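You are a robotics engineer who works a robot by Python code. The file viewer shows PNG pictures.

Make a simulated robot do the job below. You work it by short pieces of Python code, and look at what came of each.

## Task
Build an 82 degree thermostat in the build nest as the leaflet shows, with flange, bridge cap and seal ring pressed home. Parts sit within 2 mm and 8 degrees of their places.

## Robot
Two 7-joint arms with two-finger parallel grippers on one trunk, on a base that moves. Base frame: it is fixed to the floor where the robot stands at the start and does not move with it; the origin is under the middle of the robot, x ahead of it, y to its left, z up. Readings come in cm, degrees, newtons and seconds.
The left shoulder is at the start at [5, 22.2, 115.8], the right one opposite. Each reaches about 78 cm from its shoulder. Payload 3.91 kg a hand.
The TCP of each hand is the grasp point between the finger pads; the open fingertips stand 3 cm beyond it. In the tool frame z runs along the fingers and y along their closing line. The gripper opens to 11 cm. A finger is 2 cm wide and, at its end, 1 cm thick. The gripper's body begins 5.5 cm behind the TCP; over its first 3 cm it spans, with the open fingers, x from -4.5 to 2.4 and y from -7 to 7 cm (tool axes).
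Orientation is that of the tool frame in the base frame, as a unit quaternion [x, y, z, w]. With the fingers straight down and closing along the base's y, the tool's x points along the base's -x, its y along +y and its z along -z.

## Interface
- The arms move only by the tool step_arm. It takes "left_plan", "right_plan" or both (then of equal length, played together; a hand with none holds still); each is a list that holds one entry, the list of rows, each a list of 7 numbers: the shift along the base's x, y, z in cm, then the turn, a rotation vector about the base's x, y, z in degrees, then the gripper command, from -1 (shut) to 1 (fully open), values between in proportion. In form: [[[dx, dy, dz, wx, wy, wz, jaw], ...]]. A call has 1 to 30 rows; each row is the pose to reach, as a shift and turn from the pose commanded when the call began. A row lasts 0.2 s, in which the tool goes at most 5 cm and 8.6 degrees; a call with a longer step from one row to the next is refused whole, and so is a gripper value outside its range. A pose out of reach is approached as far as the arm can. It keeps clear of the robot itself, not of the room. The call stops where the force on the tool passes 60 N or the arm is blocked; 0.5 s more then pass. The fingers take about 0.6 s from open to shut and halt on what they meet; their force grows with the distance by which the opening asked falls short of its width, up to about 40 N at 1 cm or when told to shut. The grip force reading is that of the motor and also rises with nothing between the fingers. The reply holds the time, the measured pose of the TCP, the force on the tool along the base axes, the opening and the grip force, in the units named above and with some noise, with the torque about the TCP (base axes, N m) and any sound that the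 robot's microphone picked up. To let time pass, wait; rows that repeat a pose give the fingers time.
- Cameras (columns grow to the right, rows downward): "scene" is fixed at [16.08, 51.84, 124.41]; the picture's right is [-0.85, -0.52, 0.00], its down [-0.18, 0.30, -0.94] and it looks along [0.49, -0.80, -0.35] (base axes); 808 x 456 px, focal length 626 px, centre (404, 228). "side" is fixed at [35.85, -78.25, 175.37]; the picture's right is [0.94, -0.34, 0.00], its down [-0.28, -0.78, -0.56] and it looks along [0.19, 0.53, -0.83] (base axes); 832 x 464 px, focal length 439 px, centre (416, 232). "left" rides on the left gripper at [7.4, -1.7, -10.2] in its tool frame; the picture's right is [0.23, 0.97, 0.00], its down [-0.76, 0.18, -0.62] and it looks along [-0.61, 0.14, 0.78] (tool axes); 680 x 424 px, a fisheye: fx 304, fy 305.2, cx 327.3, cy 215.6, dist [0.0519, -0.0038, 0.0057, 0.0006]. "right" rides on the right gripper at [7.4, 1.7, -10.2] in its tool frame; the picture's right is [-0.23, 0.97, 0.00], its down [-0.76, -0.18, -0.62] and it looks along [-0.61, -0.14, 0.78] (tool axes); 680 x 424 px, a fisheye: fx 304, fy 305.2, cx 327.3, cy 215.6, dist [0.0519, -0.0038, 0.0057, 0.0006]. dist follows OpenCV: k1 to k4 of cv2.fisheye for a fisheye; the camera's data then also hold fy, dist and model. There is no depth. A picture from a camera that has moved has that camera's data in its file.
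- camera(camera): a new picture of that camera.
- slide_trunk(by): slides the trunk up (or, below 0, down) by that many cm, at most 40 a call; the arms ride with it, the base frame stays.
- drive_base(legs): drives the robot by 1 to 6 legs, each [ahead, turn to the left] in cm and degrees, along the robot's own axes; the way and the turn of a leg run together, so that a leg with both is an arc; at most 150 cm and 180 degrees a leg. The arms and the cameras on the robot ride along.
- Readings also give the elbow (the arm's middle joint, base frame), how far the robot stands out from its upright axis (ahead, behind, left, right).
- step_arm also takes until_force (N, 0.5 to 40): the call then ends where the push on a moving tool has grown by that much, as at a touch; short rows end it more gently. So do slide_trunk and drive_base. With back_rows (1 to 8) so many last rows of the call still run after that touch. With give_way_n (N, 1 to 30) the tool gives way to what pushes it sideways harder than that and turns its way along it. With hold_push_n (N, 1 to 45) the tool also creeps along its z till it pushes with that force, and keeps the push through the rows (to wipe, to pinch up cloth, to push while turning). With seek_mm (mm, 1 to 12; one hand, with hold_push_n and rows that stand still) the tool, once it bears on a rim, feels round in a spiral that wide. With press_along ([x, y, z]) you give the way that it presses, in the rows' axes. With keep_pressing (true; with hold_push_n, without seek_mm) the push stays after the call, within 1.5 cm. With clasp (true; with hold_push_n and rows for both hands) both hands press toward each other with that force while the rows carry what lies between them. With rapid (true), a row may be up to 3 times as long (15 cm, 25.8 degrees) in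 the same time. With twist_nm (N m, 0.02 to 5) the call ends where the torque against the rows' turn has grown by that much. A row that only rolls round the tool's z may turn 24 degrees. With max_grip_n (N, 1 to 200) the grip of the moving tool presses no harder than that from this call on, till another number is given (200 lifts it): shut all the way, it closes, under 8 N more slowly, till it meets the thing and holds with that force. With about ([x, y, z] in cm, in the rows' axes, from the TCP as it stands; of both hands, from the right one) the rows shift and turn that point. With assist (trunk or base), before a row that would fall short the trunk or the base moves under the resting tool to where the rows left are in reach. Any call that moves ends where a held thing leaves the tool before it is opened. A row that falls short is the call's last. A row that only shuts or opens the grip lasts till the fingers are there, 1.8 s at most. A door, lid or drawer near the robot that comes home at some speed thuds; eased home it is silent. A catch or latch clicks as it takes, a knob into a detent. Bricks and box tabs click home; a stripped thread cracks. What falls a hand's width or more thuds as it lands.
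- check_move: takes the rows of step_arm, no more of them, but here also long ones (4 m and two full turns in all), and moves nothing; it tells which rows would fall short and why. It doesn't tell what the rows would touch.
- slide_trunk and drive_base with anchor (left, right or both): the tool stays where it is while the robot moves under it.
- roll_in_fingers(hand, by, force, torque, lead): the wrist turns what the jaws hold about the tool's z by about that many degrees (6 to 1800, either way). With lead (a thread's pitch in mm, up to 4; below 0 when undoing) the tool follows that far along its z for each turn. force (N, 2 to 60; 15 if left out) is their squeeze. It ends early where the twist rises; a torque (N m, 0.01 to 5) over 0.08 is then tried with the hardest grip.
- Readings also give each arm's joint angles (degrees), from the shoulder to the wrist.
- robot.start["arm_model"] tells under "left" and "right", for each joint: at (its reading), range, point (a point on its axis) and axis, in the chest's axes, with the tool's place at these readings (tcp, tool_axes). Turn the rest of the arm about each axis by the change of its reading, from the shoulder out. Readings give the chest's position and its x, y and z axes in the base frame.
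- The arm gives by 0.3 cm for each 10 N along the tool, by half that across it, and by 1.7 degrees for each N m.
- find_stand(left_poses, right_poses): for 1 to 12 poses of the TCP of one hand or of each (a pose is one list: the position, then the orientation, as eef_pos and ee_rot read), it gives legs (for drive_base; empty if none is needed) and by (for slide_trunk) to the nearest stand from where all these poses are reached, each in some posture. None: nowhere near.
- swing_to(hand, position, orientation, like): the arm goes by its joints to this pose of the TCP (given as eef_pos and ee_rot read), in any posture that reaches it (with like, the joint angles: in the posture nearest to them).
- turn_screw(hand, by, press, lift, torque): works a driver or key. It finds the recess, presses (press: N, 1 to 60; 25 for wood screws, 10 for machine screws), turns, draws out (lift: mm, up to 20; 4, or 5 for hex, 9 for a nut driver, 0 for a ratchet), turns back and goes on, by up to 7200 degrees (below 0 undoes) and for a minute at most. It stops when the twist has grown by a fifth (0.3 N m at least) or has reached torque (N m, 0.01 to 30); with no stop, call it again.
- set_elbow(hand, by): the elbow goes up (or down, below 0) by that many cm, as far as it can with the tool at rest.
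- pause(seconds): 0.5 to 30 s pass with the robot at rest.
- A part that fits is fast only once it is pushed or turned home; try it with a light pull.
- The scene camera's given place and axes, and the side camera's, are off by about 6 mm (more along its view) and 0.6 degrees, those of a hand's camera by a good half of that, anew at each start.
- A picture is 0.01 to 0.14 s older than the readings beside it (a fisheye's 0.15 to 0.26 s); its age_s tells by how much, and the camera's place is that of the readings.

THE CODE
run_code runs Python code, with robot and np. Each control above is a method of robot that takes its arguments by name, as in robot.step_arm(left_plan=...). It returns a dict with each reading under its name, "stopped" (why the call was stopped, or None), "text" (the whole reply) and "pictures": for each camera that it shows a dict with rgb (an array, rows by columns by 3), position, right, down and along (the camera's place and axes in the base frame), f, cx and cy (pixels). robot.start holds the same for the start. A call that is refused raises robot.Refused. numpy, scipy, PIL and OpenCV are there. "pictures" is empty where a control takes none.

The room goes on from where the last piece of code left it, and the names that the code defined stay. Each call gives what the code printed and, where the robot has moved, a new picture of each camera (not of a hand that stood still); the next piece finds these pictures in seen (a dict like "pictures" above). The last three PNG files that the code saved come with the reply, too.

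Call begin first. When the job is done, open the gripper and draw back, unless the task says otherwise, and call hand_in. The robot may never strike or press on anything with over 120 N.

Request:
begin()

```text
The code runs in /workdir/runs/start0.
clock: 0.0
left_eef_pos: [40.29, 2.59, 118.72]
left_ee_rot: [-0.001, 1.0, 0.0, 0.0]
left_force: [0.8, 0.8, 0.6]
left_moment: [-0.02, 0.0, -0.01]
left_gripper_width: 11.0
left_grip_force: 0.0
left_joint angles: [111.1, 15.2, -75.4, 85.1, -70.1, 110.8, -103.8]
left_elbow: [32.13, 28.18, 126.89]
right_eef_pos: [33.03, -32.85, 110.41]
right_ee_rot: [0.001, 1.0, 0.0, 0.0]
right_force: [-0.2, 0.4, -0.6]
right_moment: [-0.03, 0.0, -0.01]
right_gripper_width: 10.98
right_grip_force: 0.1
right_joint angles: [-10.1, 114.1, 26.1, 119.7, 117.9, -90.4, 37.6]
right_elbow: [8.99, -49.02, 128.12]
trunk travel left (down, up): [-40.0, 8.2]
robot x, y, heading: [-0.13, 0.23, 0.0]
stands out: [44.8, 29.3, 34.7, 56.3]
chest position: [0.03, -0.08, 115.85]
chest axes: [[1.0, 0.0, 0.0], [0.0, 1.0, 0.0], [0.0, 0.0, 1.0]]
at 0 s; pictures: scene, right, left, side
```

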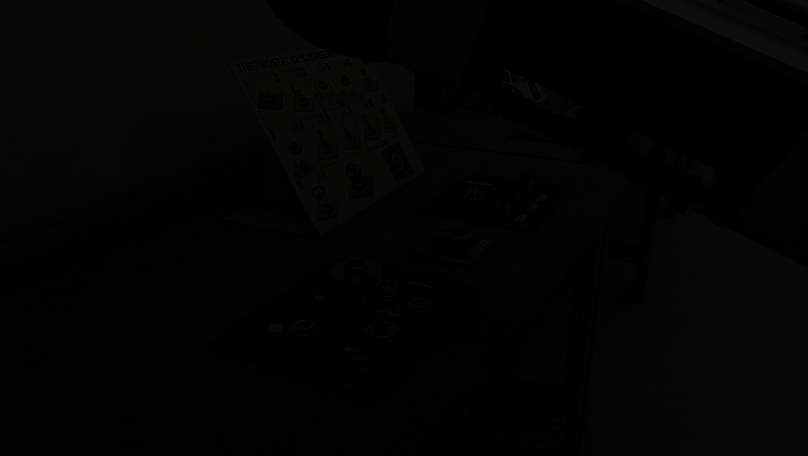

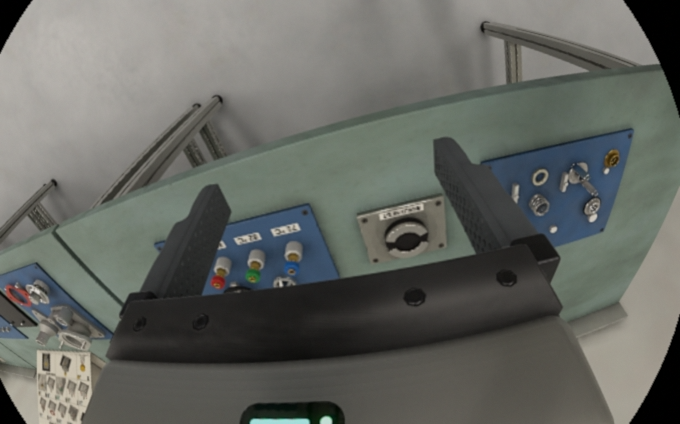

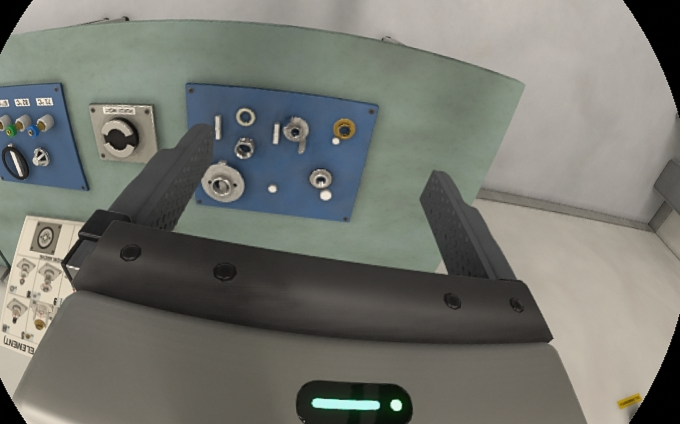

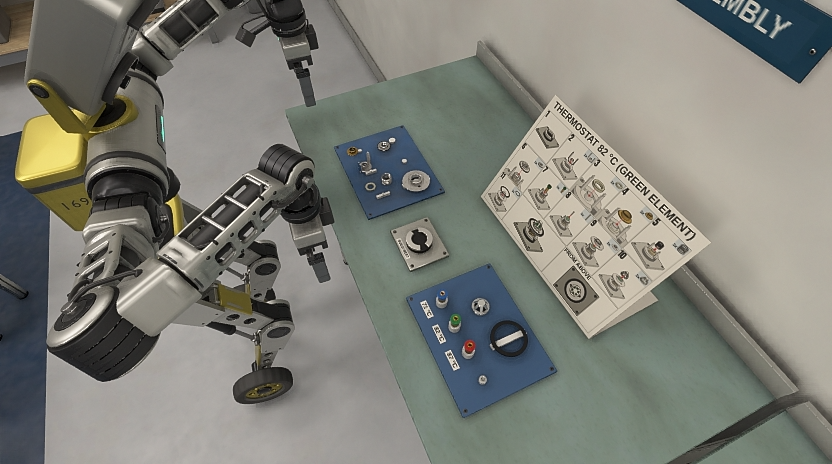

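```python
from PIL import Image
import cv2, json
print(robot.start.keys())
P=robot.start['pictures']
for k,v in P.items():
    print(k,{a:(b if a!='rgb' else b.shape) for a,b in v.items()})
def save(name,rgb,box=None,s=3,gain=1):
    im=rgb
    if box: im=im[box[1]:box[3],box[0]:box[2]]
    im=np.clip(im.astype(float)*gain,0,255).astype(np.uint8)
    im=cv2.resize(im,None,fx=s,fy=s,interpolation=cv2.INTER_CUBIC)
    Image.fromarray(im).save(name)
save('a.png',P['side']['rgb'],(470,80,730,350),4)
save('b.png',P['scene']['rgb'],None,1.8,8)
save('c.png',P['side']['rgb'],(320,110,570,430),3.5)
print(robot.start['arm_model'])
```

```text
dict_keys(['stopped', 'text', 'clock', 'left_eef_pos', 'left_ee_rot', 'left_force', 'left_moment', 'left_gripper_width', 'left_grip_force', 'left_joint angles', 'left_elbow', 'right_eef_pos', 'right_ee_rot', 'right_force', 'right_moment', 'right_gripper_width', 'right_grip_force', 'right_joint angles', 'right_elbow', 'trunk travel left (down, up)', 'robot x, y, heading', 'stands out', 'chest position', 'chest axes', 'pictures', 'arm_model'])
scene {'position': array([ 16.08,  51.84, 124.41]), 'right': array([-0.8519, -0.5237,  0.    ]), 'down': array([-0.1846,  0.3003, -0.9358]), 'along': array([ 0.49  , -0.7972, -0.3525]), 'f': 626.4, 'cx': 404.0, 'cy': 228.0, 'age_s': 0.028, 'rgb': (456, 808, 3)}
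right {'position': array([ 25.5 , -31.22, 120.48]), 'right': array([2.293e-01, 9.734e-01, 8.000e-04]), 'down': array([ 0.7613, -0.1799,  0.623 ]), 'along': array([ 0.6066, -0.1423, -0.7822]), 'f': 304.0, 'cx': 327.3, 'cy': 215.6, 'fy': 305.2, 'dist': array([ 0.0519, -0.0038,  0.0057,  0.0006]), 'model': 'fisheye', 'age_s': 0.247, 'rgb': (424, 680, 3)}
left {'position': array([ 32.9 ,   0.92, 128.75]), 'right': array([-2.290e-01,  9.735e-01,  9.000e-04]), 'down': array([0.7612, 0.1785, 0.6235]), 'along': array([ 0.6069,  0.1434, -0.7818]), 'f': 304.0, 'cx': 327.3, 'cy': 215.6, 'fy': 305.2, 'dist': array([ 0.0519, -0.0038,  0.0057,  0.0006]), 'model': 'fisheye', 'age_s': 0.233, 'rgb': (424, 680, 3)}
side {'position': array([ 35.85, -78.25, 175.37]), 'right': array([ 0.9393, -0.3432,  0.    ]), 'down': array([-0.2835, -0.7758, -0.5637]), 'along': array([ 0.1935,  0.5295, -0.826 ]), 'f': 438.9, 'cx': 416.0, 'cy': 232.0, 'age_s': 0.051, 'rgb': (464, 832, 3)}
{'left': {'at': [111.14, 15.25, -75.42, 85.09, -70.06, 110.8, -103.79], 'range': [[-66.0, 170.0], [-23.0, 147.0], [-147.0, 147.0], [2.0, 144.0], [-164.0, 164.0], [-115.0, 115.0], [-172.0, 172.0]], 'point': [[5.0, 15.78, 0.0], [5.0, 22.22, 0.0], [13.03, 24.57, 3.11], [32.07, 28.18, 11.01], [35.9, 20.5, 14.92], [40.26, 2.72, 21.88], [40.26, 2.72, 16.38]], 'axis': [[0.0, -1.0, 0.0], [-0.3607, 0.0, 0.9327], [-0.8999, -0.263, -0.348], [0.4108, -0.2429, -0.8788], [-0.223, 0.9078, -0.3551], [0.9711, 0.2385, 0.0], [0.0, 0.0, 1.0]], 'slides': [False, False, False, False, False, False, False], 'tcp': [40.26, 2.72, 2.88], 'tool_axes': [[-1.0, -0.0003, 0.0], [-0.0003, 1.0, 0.0], [0.0, 0.0, -1.0]]}, 'right': {'at': [-10.1, 114.14, 26.12, 119.7, 117.87, -90.42, 37.58], 'range': [[-66.0, 170.0], [-23.0, 147.0], [-147.0, 147.0], [2.0, 144.0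], [-164.0, 164.0], [-115.0, 115.0], [-172.0, 172.0]], 'point': [[5.0, -15.78, 0.0], [5.0, -22.22, 0.0], [5.64, -30.37, 3.59], [9.04, -49.02, 12.46], [17.43, -44.82, 13.46], [32.97, -32.9, 13.61], [32.97, -32.91, 8.11]], 'axis': [[0.0, -1.0, 0.0], [-0.9845, 0.0, 0.1753], [0.0717, -0.9126, 0.4026], [-0.2898, 0.3671, 0.8839], [0.7935, 0.6085, 0.0074], [0.6085, -0.7935, 0.0002], [0.0002, -0.0001, -1.0]], 'slides': [False, False, False, False, False, False, False], 'tcp': [32.97, -32.91, -5.39], 'tool_axes': [[-1.0, 0.0017, -0.0002], [0.0017, 1.0, -0.0001], [0.0002, -0.0001, -1.0]]}}
at 0 s; pictures: a.png, b.png, c.png
```

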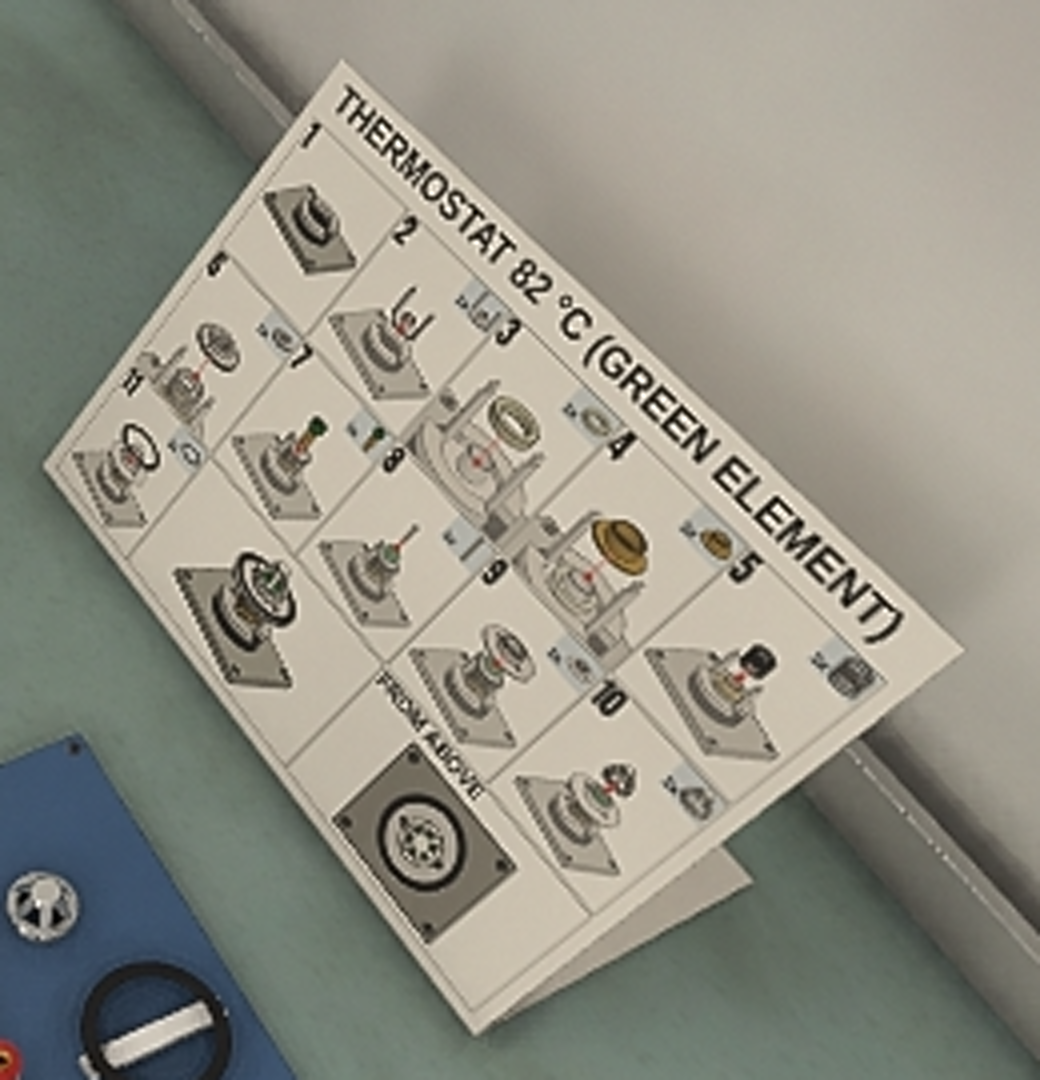

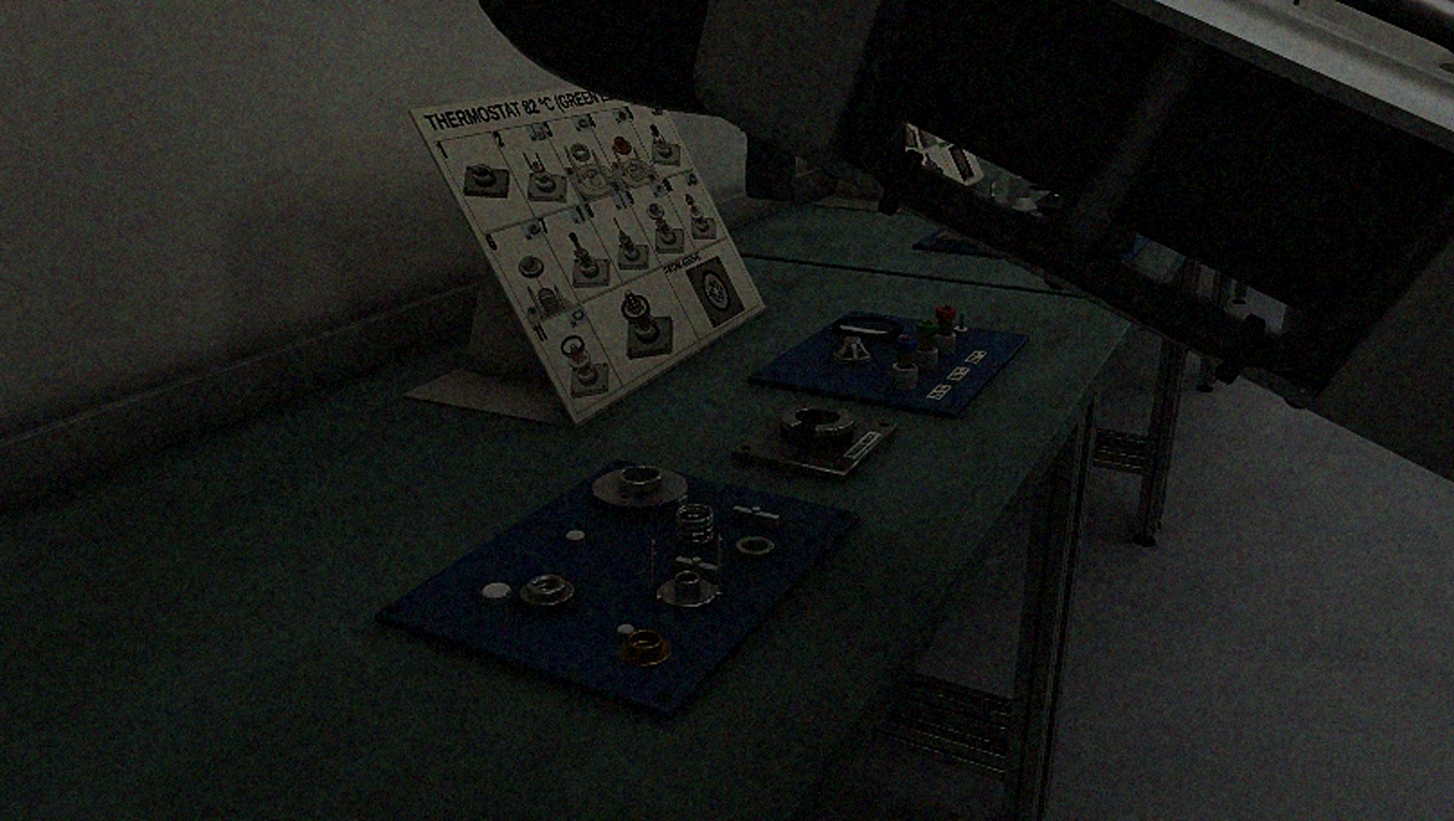

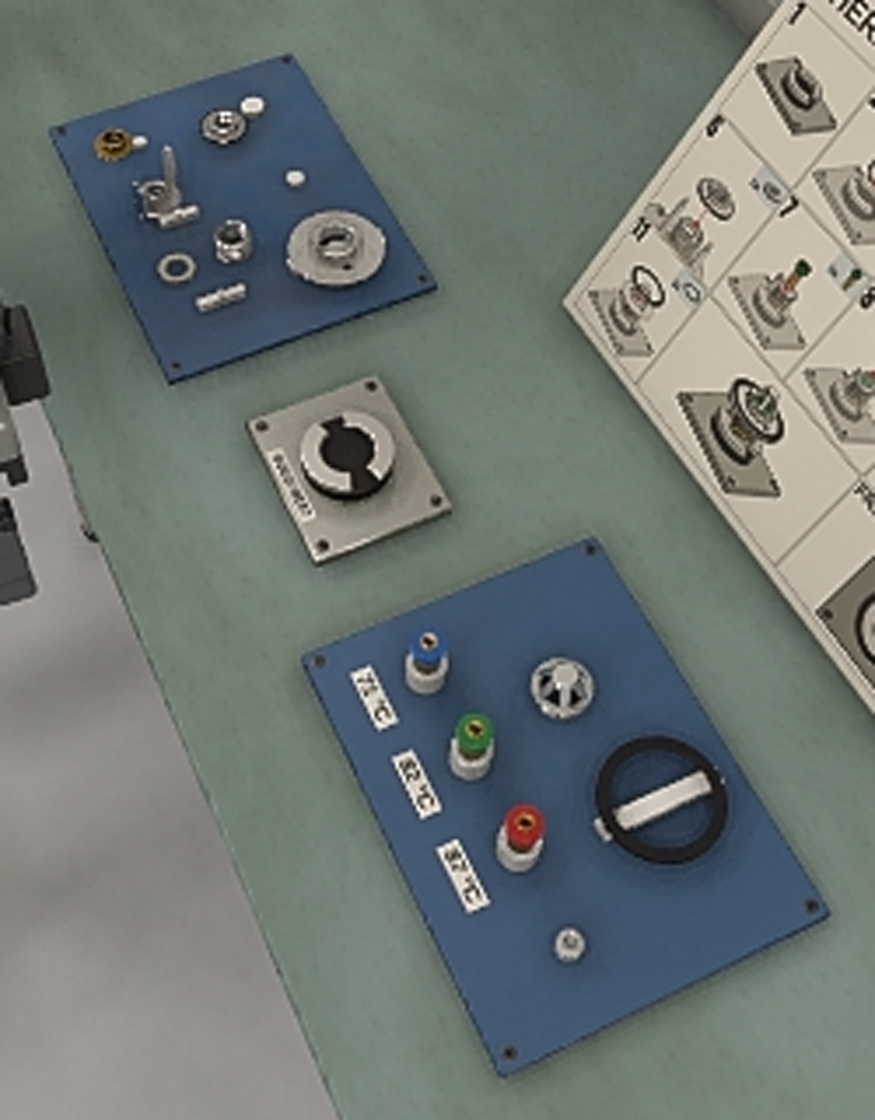

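```python
from scipy.spatial.transform import Rotation as Rot
np.set_printoptions(precision=2,suppress=True,linewidth=160)
def ray(p,u,v):
    if p.get('model')=='fisheye':
        K=np.array([[p['f'],0,p['cx']],[0,p['fy'],p['cy']],[0,0,1.]])
        x=(u-p['cx'])/p['f']; y=(v-p['cy'])/p['fy']; rd=np.hypot(x,y); k=p['dist']; t=rd
        for _ in range(20):
            g=t*(1+k[0]*t**2+k[1]*t**4+k[2]*t**6+k[3]*t**8)-rd
            dg=1+3*k[0]*t**2+5*k[1]*t**4+7*k[2]*t**6+9*k[3]*t**8
            t-=g/dg
        s=np.sin(t)/max(rd,1e-12)
        d=x*s*p['right']+y*s*p['down']+np.cos(t)*p['along']
    else:
        d=(u-p['cx'])/p['f']*p['right']+(v-p['cy'])/p['f']*p['down']+p['along']
    return np.array(p['position'],float),d/np.linalg.norm(d)
def proj(p,X):
    X=np.asarray(X,float); D=X-p['position']
    x=D@p['right'];y=D@p['down'];z=D@p['along']
    if p.get('model')=='fisheye':
        r=np.hypot(x,y); t=np.arctan2(r,z); k=p['dist']
        td=t*(1+k[0]*t**2+k[1]*t**4+k[2]*t**6+k[3]*t**8); s=td/np.maximum(r,1e-12)
        return np.stack([p['cx']+p['f']*x*s,p['cy']+p['fy']*y*s],-1)
    return np.stack([p['cx']+p['f']*x/z,p['cy']+p['f']*y/z],-1)
def tri(obs):
    A=np.zeros((3,3));b=np.zeros(3)
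    rs=[ray(*o) for o in obs]
    for o,d in rs:
        M=np.eye(3)-np.outer(d,d);A+=M;b+=M@o
    X=np.linalg.solve(A,b)
    return X,[round(float(np.linalg.norm(np.cross(X-o,d))),2) for o,d in rs]
def onz(p,u,v,z):
    o,d=ray(p,u,v); return o+d*(z-o[2])/d[2]
S=P['side'];L=P['left'];R_=P['right'];C=P['scene']
print('nest',tri([(S,419,239),(L,118,137),(R_,405,238),(C,817/1.8,418/1.8)]))
print('tray1 corner',tri([(S,320+170/3.5,110+382/3.5),(L,187,83),(C,858/1.8,515/1.8)]))
print('tray1 corner',tri([(S,320+52/3.5,110+130/3.5),(L,379,104),(R_,633,129),(C,667/1.8,710/1.8)]))
for n,uv in dict(tl=(343,60),tr=(963,650),br=(476,1033),bl=(45,466)).items():
    print(n,470+uv[0]/4,80+uv[1]/4)
print(tri([(S,470+343/4,80+60/4),(C,410/1.8,110/1.8)]))
print(tri([(S,470+45/4,80+466/4),(C,577/1.8,424/1.8)]))
print(tri([(S,470+476/4,80+1033/4),(C,765/1.8,305/1.8)]))
```

```text
nest (array([ 55.29, -26.71,  90.69]), [0.64, 0.37, 0.61, 0.28])
tray1 corner (array([ 46.25, -15.47,  88.88]), [0.33, 0.46, 0.16])
tray1 corner (array([44.55, 10.91, 88.73]), [0.51, 0.88, 0.35, 0.36])
tl 555.75 95.0
tr 710.75 242.5
br 589.0 338.25
bl 481.25 196.5
(array([ 89.64, -16.9 , 114.87]), [0.24, 0.24])
(array([ 74.92, -18.64,  89.11]), [0.29, 0.29])
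(array([ 79.81, -59.91,  89.37]), [0.26, 0.26])
at 0 s; pictures: none, as the robot has not moved
```

```python
last=dict(robot.start)
def upd(r):
    global last
    last={**last,**{k:v for k,v in r.items()}}
    return r
def pos(h): return np.array(last[h+'_eef_pos'],float)
def rot(h): return Rot.from_quat(last[h+'_ee_rot'])
JAW={'left':1.0,'right':1.0}
DOWN=Rot.from_quat([0,1,0,0])
def ori(yaw=0,pitch=0,roll=0):
    # pitch>0: fingers lean forward (+x at yaw 0)
    return Rot.from_euler('z',yaw,degrees=True)*Rot.from_euler('y',-pitch,degrees=True)*Rot.from_euler('x',roll,degrees=True)*DOWN
def st(h):
    e=(rot(h)*DOWN.inv()).as_euler('ZYX',degrees=True)
    print(h,'pos',pos(h),'yaw/pitch/roll',e*np.array([1,-1,1]),'F',last[h+'_force'],'M',last[h+'_moment'],'w',last[h+'_gripper_width'],'g',last[h+'_grip_force'],'stop',last['stopped'])
def rows_to(h,p,R=None,jaw=None,step=3.0,astep=6.0):
    dp=np.array(p,float)-pos(h)
    dw=np.zeros(3) if R is None else (R*rot(h).inv()).as_rotvec(degrees=True)
    n=int(max(1,np.ceil(np.linalg.norm(dp)/step),np.ceil(np.linalg.norm(dw)/astep)))
    j=JAW[h] if jaw is None else jaw
    return [[*(dp*(i+1)/n),*(dw*(i+1)/n),j] for i in range(n)]
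def run(h,rows,**kw):
    rows=[[float(x) for x in r] for r in rows]
    r=upd(robot.step_arm(**{h+'_plan':[rows]},**kw)); JAW[h]=rows[-1][6]
    if r['stopped']: print('STOPPED',r['stopped'])
    return r
def go(h,p,R=None,jaw=None,step=3.0,astep=6.0,**kw):
    rows=rows_to(h,p,R,jaw,step,astep)
    if len(rows)>30:
        r=run(h,rows[:30],**kw)
        if r['stopped']: return r
        return go(h,p,R,jaw,step,astep,**kw)
    return run(h,rows,**kw)
def chk(h,p,R=None):
    rows=[[float(x) for x in r] for r in rows_to(h,p,R,None,5,8)]
    r=robot.check_move(**{h+'_plan':[rows]}); print(r['text'])
def cam(c):
    r=robot.camera(camera=c); upd(r); return r['pictures'][c]
chk('right',[66,-38,110],ori(7,42))
```

```text
every row is in reach
at 0 s; pictures: scene, side
```

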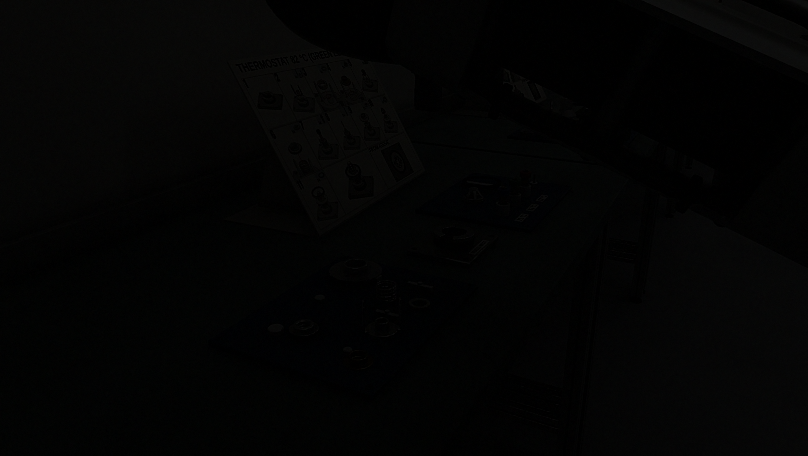

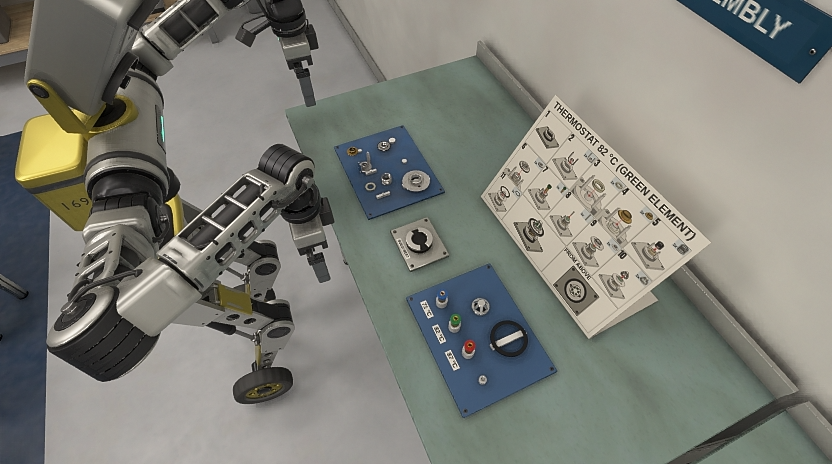

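```python
r=go('right',[68,-39,110],ori(7,45))
print(r['text']); 
p=cam('right')
save('a.png',p['rgb'][::-1,::-1],None,2.2)
```

```text
clock: 2.9
left_eef_pos: [40.29, 2.58, 118.72]
left_ee_rot: [-0.001, 1.0, 0.0, 0.0]
left_force: [0.1, -0.3, 1.1]
left_moment: [0.02, 0.0, -0.02]
left_gripper_width: 11.0
left_grip_force: 0.1
left_joint angles: [111.2, 15.3, -75.4, 85.1, -70.1, 110.8, -103.8]
left_elbow: [32.13, 28.18, 126.89]
right_eef_pos: [67.81, -39.05, 109.91]
right_ee_rot: [-0.057, 0.923, 0.023, 0.379]
right_force: [-0.4, -0.1, 0.6]
right_moment: [0.02, 0.01, -0.02]
right_gripper_width: 10.98
right_grip_force: 0.0
right_joint angles: [-62.1, 136.8, 49.2, 57.1, 120.0, -39.8, -2.7]
right_elbow: [25.62, -41.28, 125.06]
right joints allow a turn about the tool's z of: [190.0, -170.0]
trunk travel left (down, up): [-40.0, 8.2]
robot x, y, heading: [-0.13, 0.23, 0.0]
stands out: [71.3, 29.3, 34.7, 48.6]
chest position: [0.02, -0.09, 115.85]
chest axes: [[1.0, 0.0, 0.0001], [0.0, 1.0, 0.0001], [-0.0001, -0.0001, 1.0]]
at 3 s; pictures: scene, right, side, a.png
```

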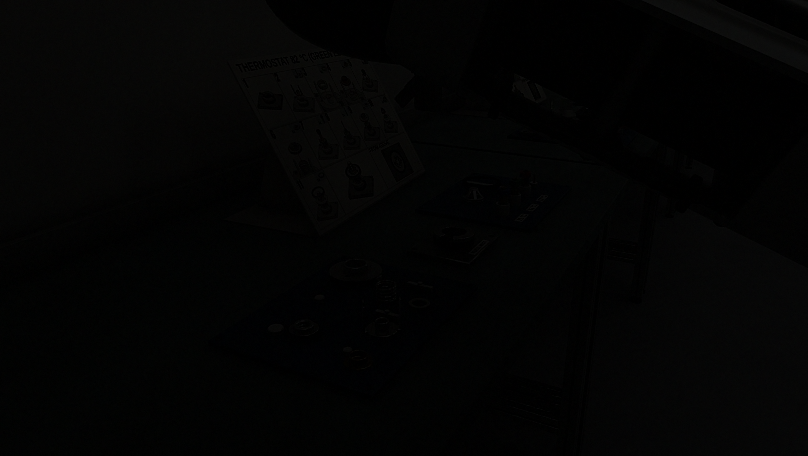

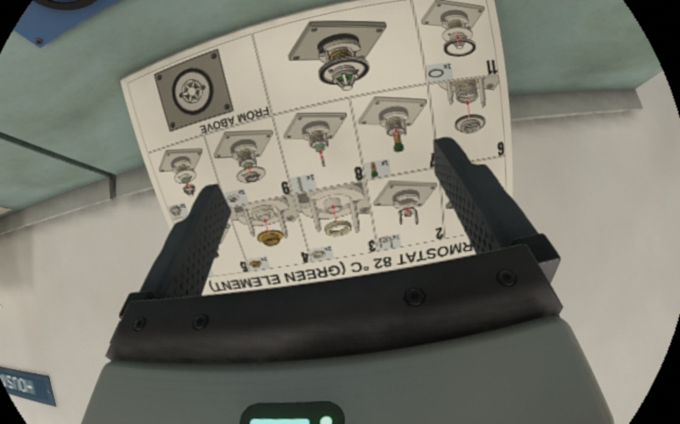

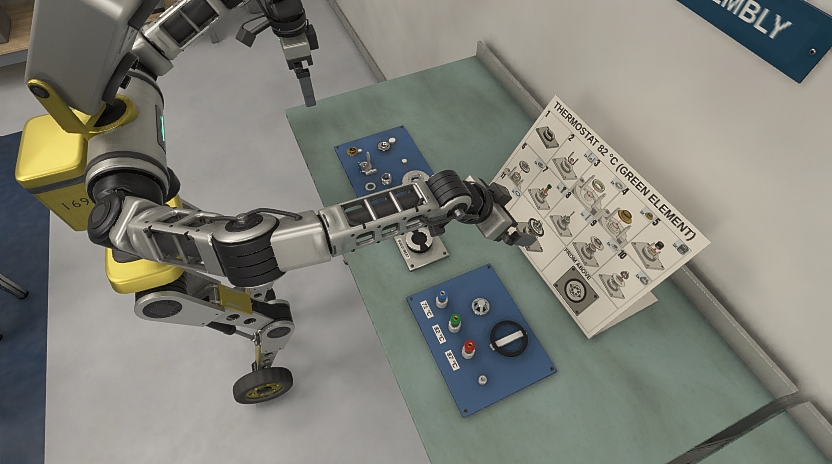

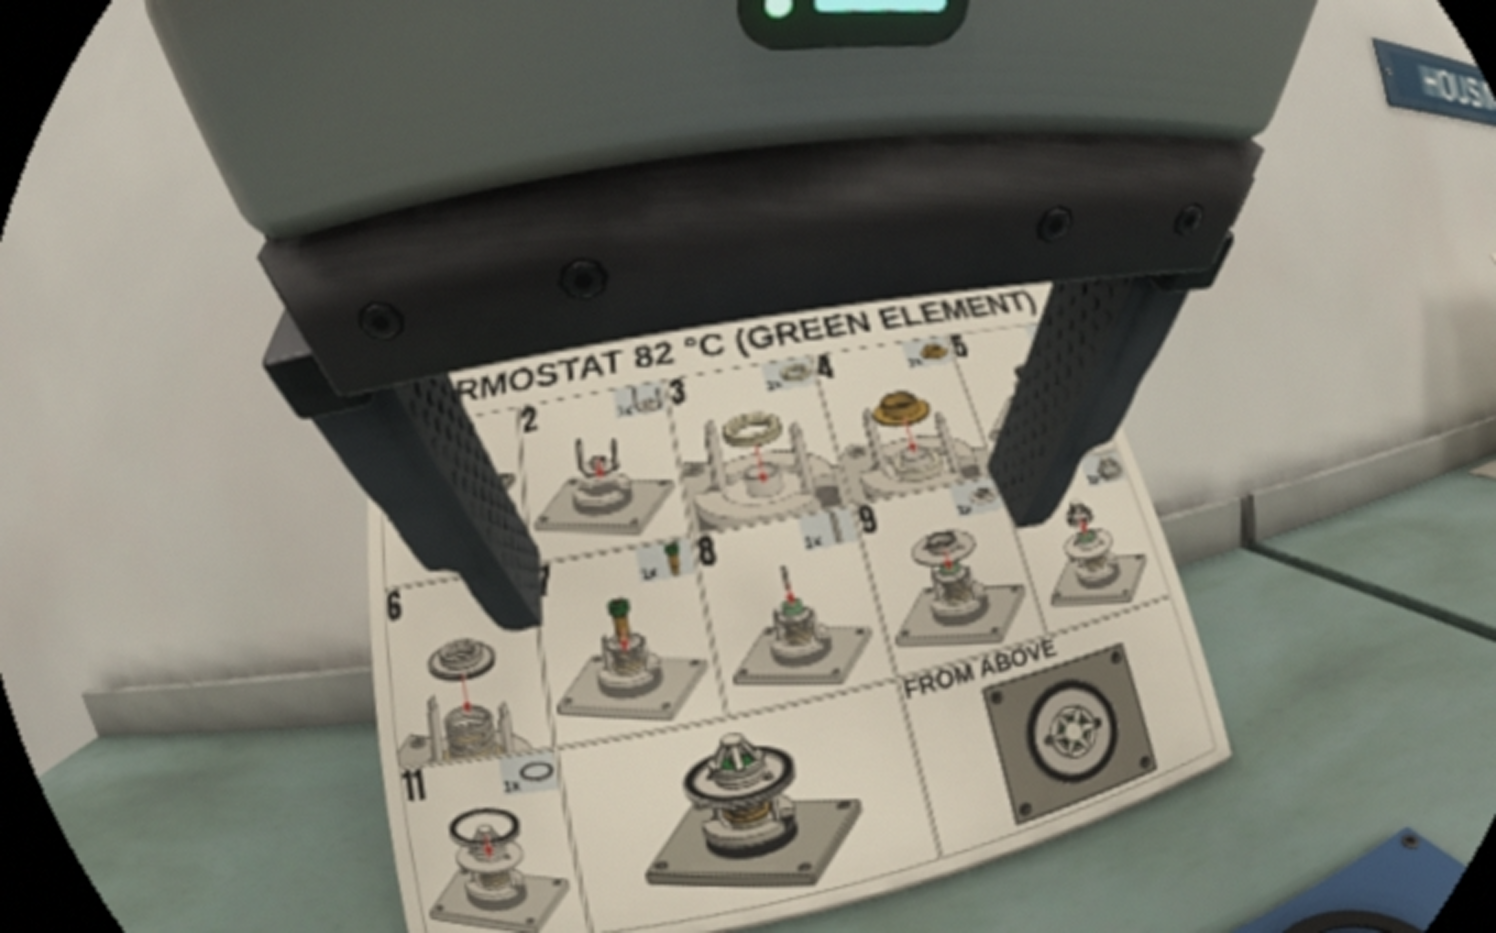

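```python
print('edge',onz(S,287,110,88.4),onz(S,430,463,88.4))
r=go('right',[36,-25,116],ori(0,0))
r=upd(robot.drive_base(legs=[[0,-83],[28,0],[0,90]]))
print(r['text'])
```

```text
edge [35.36 31.68 88.4 ] [ 41.6  -69.71  88.4 ]
clock: 15.2
left_eef_pos: [42.97, -20.2, 118.6]
left_ee_rot: [-0.059, 0.998, 0.0, -0.001]
left_force: [0.7, 0.1, -1.0]
left_moment: [-0.05, 0.03, 0.01]
left_gripper_width: 11.0
left_grip_force: 0.0
left_joint angles: [111.1, 15.2, -75.4, 85.1, -70.1, 110.8, -103.7]
left_elbow: [32.11, 4.32, 126.67]
right_eef_pos: [41.98, -48.05, 116.01]
right_ee_rot: [-0.058, 0.998, -0.001, 0.002]
right_force: [0.4, -0.2, 0.6]
right_moment: [0.03, 0.0, -0.01]
right_gripper_width: 10.98
right_grip_force: 0.1
right_joint angles: [-18.5, 133.8, 38.3, 110.9, 132.5, -85.9, 41.4]
right_elbow: [21.75, -68.51, 135.66]
trunk travel left (down, up): [-40.0, 8.2]
robot x, y, heading: [3.51, -27.69, 6.6]
stands out: [44.7, 29.3, 34.7, 50.3]
chest position: [3.3, -27.52, 115.71]
chest axes: [[0.9931, 0.1172, 0.0], [-0.1172, 0.9931, 0.0002], [0.0, -0.0002, 1.0]]
at 15 s; pictures: scene, right, left, side
```

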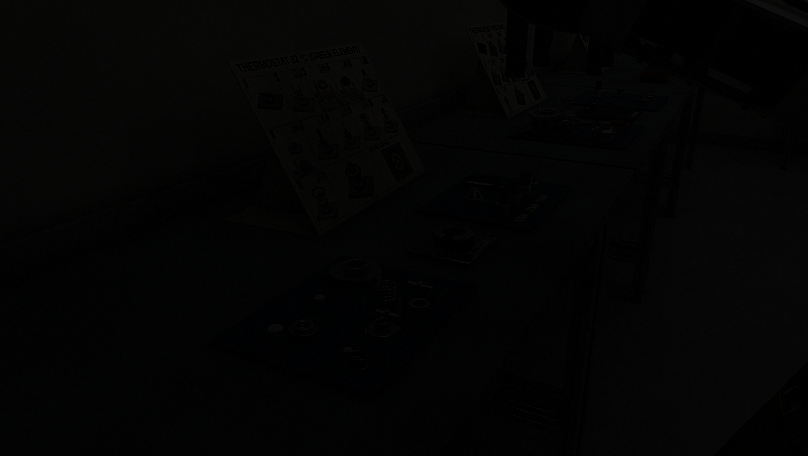

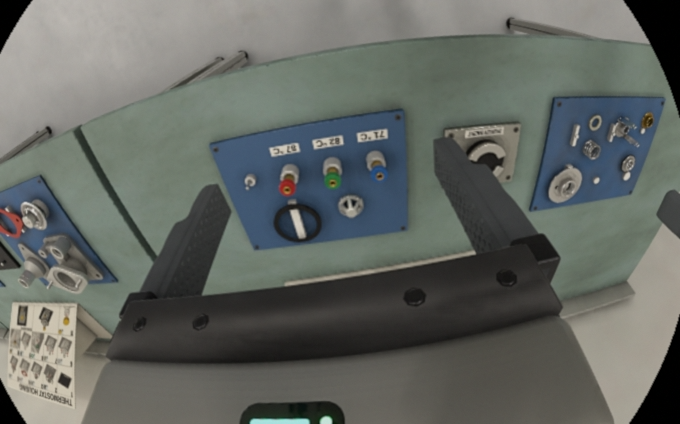

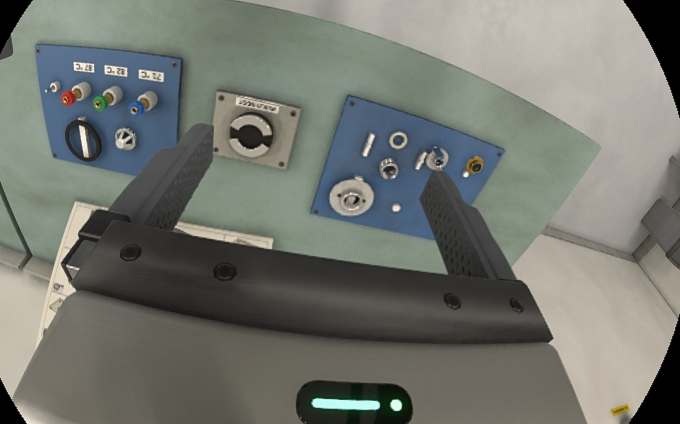

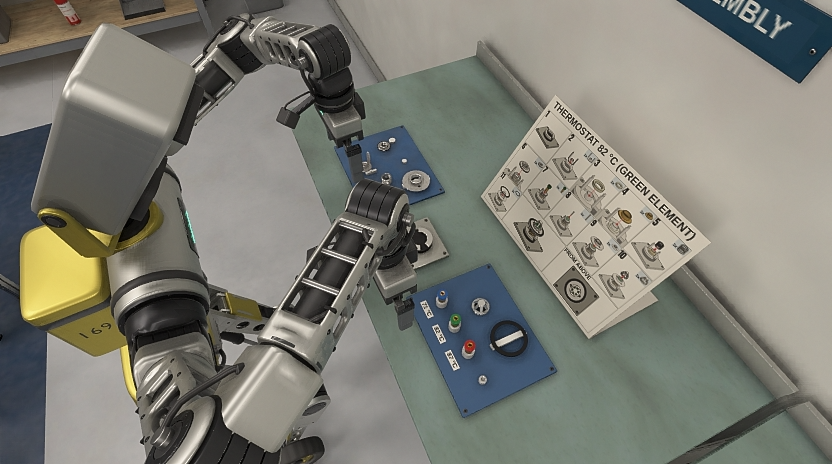

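```python
r=upd(robot.drive_base(legs=[[7,0]])); print(r['robot x, y, heading'],r['stopped'])
go('right',[42,-58,116],ori(7,0))
LO=np.array([74.92,-18.64,89.11]); LU=np.array([79.81,-59.91,89.37])-LO; LV=np.array([89.64,-16.9,114.87])-LO
LN=np.cross(LU,LV); LN/=np.linalg.norm(LN); print(LN)
def leaf(p,u0=0,u1=1,v0=0,v1=1,s=40):
    W=int((u1-u0)*np.linalg.norm(LU)*s);H=int((v1-v0)*np.linalg.norm(LV)*s)
    uu,vv=np.meshgrid(np.linspace(u0,u1,W),np.linspace(v1,v0,H))
    X=LO+uu[...,None]*LU+vv[...,None]*LV
    q=proj(p,X).astype(np.float32)
    return cv2.remap(p['rgb'],q[...,0],q[...,1],cv2.INTER_CUBIC)
T=LO+0.3*LU+0.72*LV+LN*7
print(T)
chk('left',T+np.array([0,0,1]),ori(7,55))
```

```text
[10.54, -26.58, 6.7] None
[-0.86 -0.1   0.5 ]
[ 80.96 -30.46 111.23]
left hand would fall short: row 7 (row 7: joint 2 at its end (1 is at the shoulder); short by 3.4 cm and 5.0 degrees; no clear posture reaches the last pose from here; it does with the base 10.0 cm ahead and 0.0 to the left; with assist the robot looks for a place from which the rows are in reach)
at 18 s; pictures: scene, right, left, side
```

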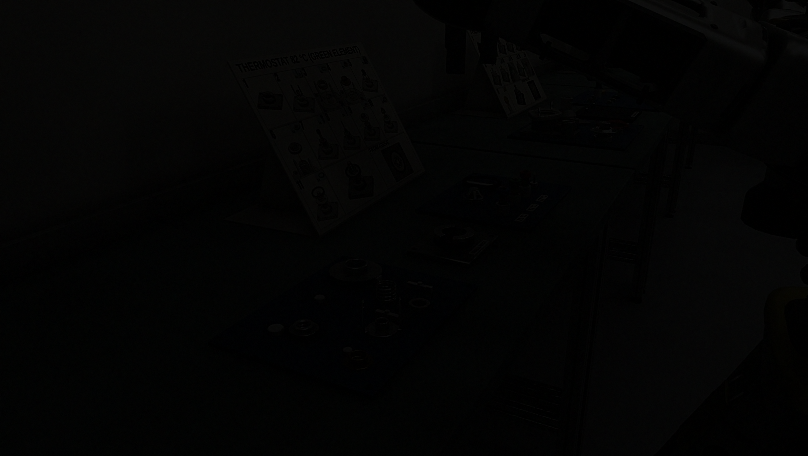

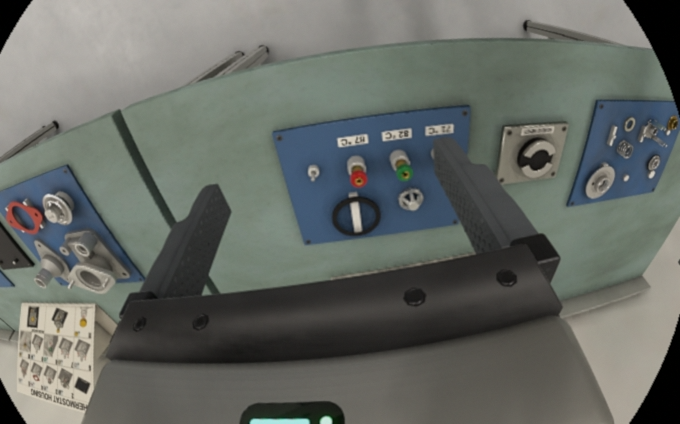

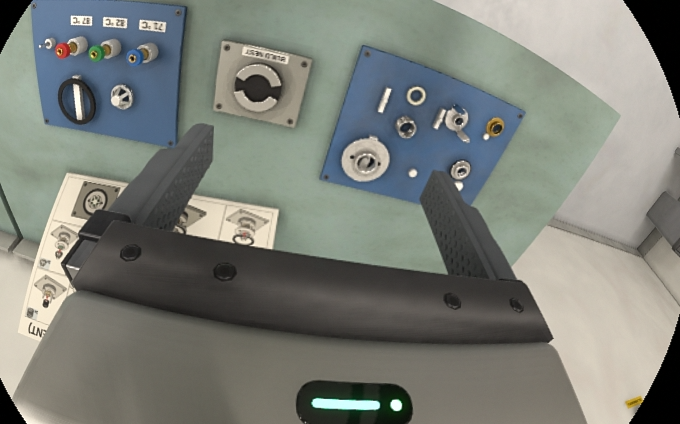

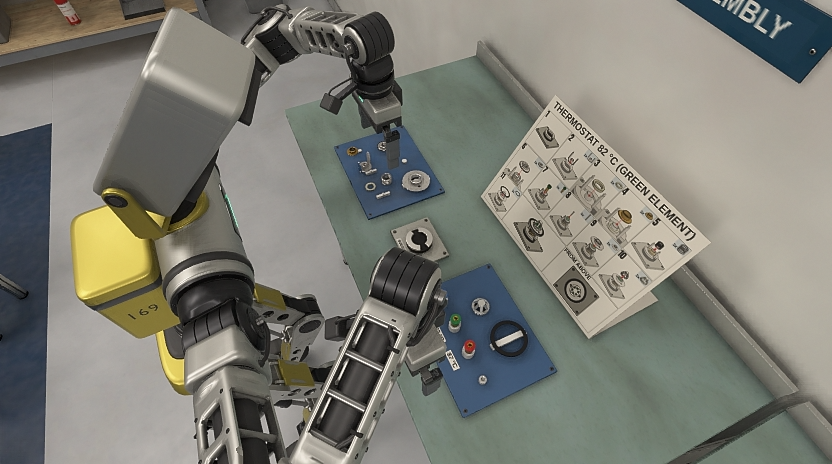

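```python
for T,yaw in [((80,-29,112),-15),((79,-29,112),-20),((78,-32,111),-20),((76,-34,105),-20)]:
    chk('left',T,ori(yaw,62))
```

```text
every row is in reach
every row is in reach
every row is in reach
every row is in reach
at 18 s; pictures: scene, side
```

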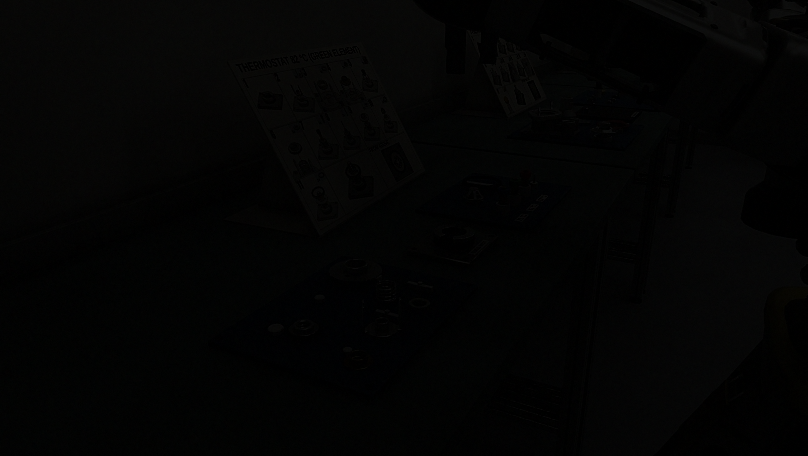

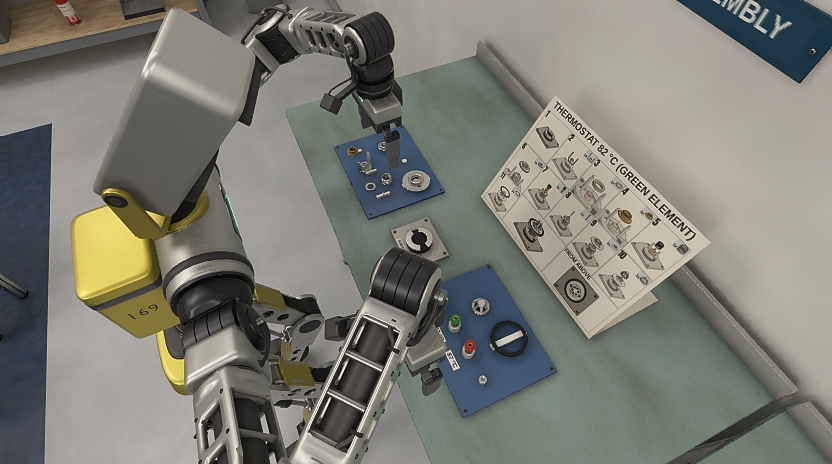

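```python
def still(c,n=1):
    robot.pause(seconds=0.5)
    ps=[cam(c) for _ in range(n)]
    p=dict(ps[-1]); p['rgb']=np.mean([q['rgb'] for q in ps],0).round().astype(np.uint8)
    p['tcp']=pos(c) if c in JAW else None; p['R']=rot(c) if c in JAW else None
    return p
go('left',(79.5,-28,113),ori(-12,58)); p1=still('left',3); st('left')
Image.fromarray(leaf(p1,0,0.85,0.3,1,42)).save('a.png')
go('left',(73.5,-28,104),ori(-12,58)); p2=still('left',3); st('left')
Image.fromarray(leaf(p2,0,0.85,0,0.7,42)).save('b.png')
```

```text
left pos [ 79.18 -27.89 112.83] yaw/pitch/roll [-12.12  58.11   0.3 ] F [-0.5, 0.0, -0.4] M [0.0, -0.03, 0.03] w 11.0 g 0.1 stop None
left pos [ 73.6  -27.95 104.1 ] yaw/pitch/roll [-11.95  58.    -0.47] F [-0.3, 0.3, 0.1] M [-0.01, 0.0, -0.01] w 11.0 g 0.2 stop None
at 23 s; pictures: scene, left, side, a.png, b.png
```

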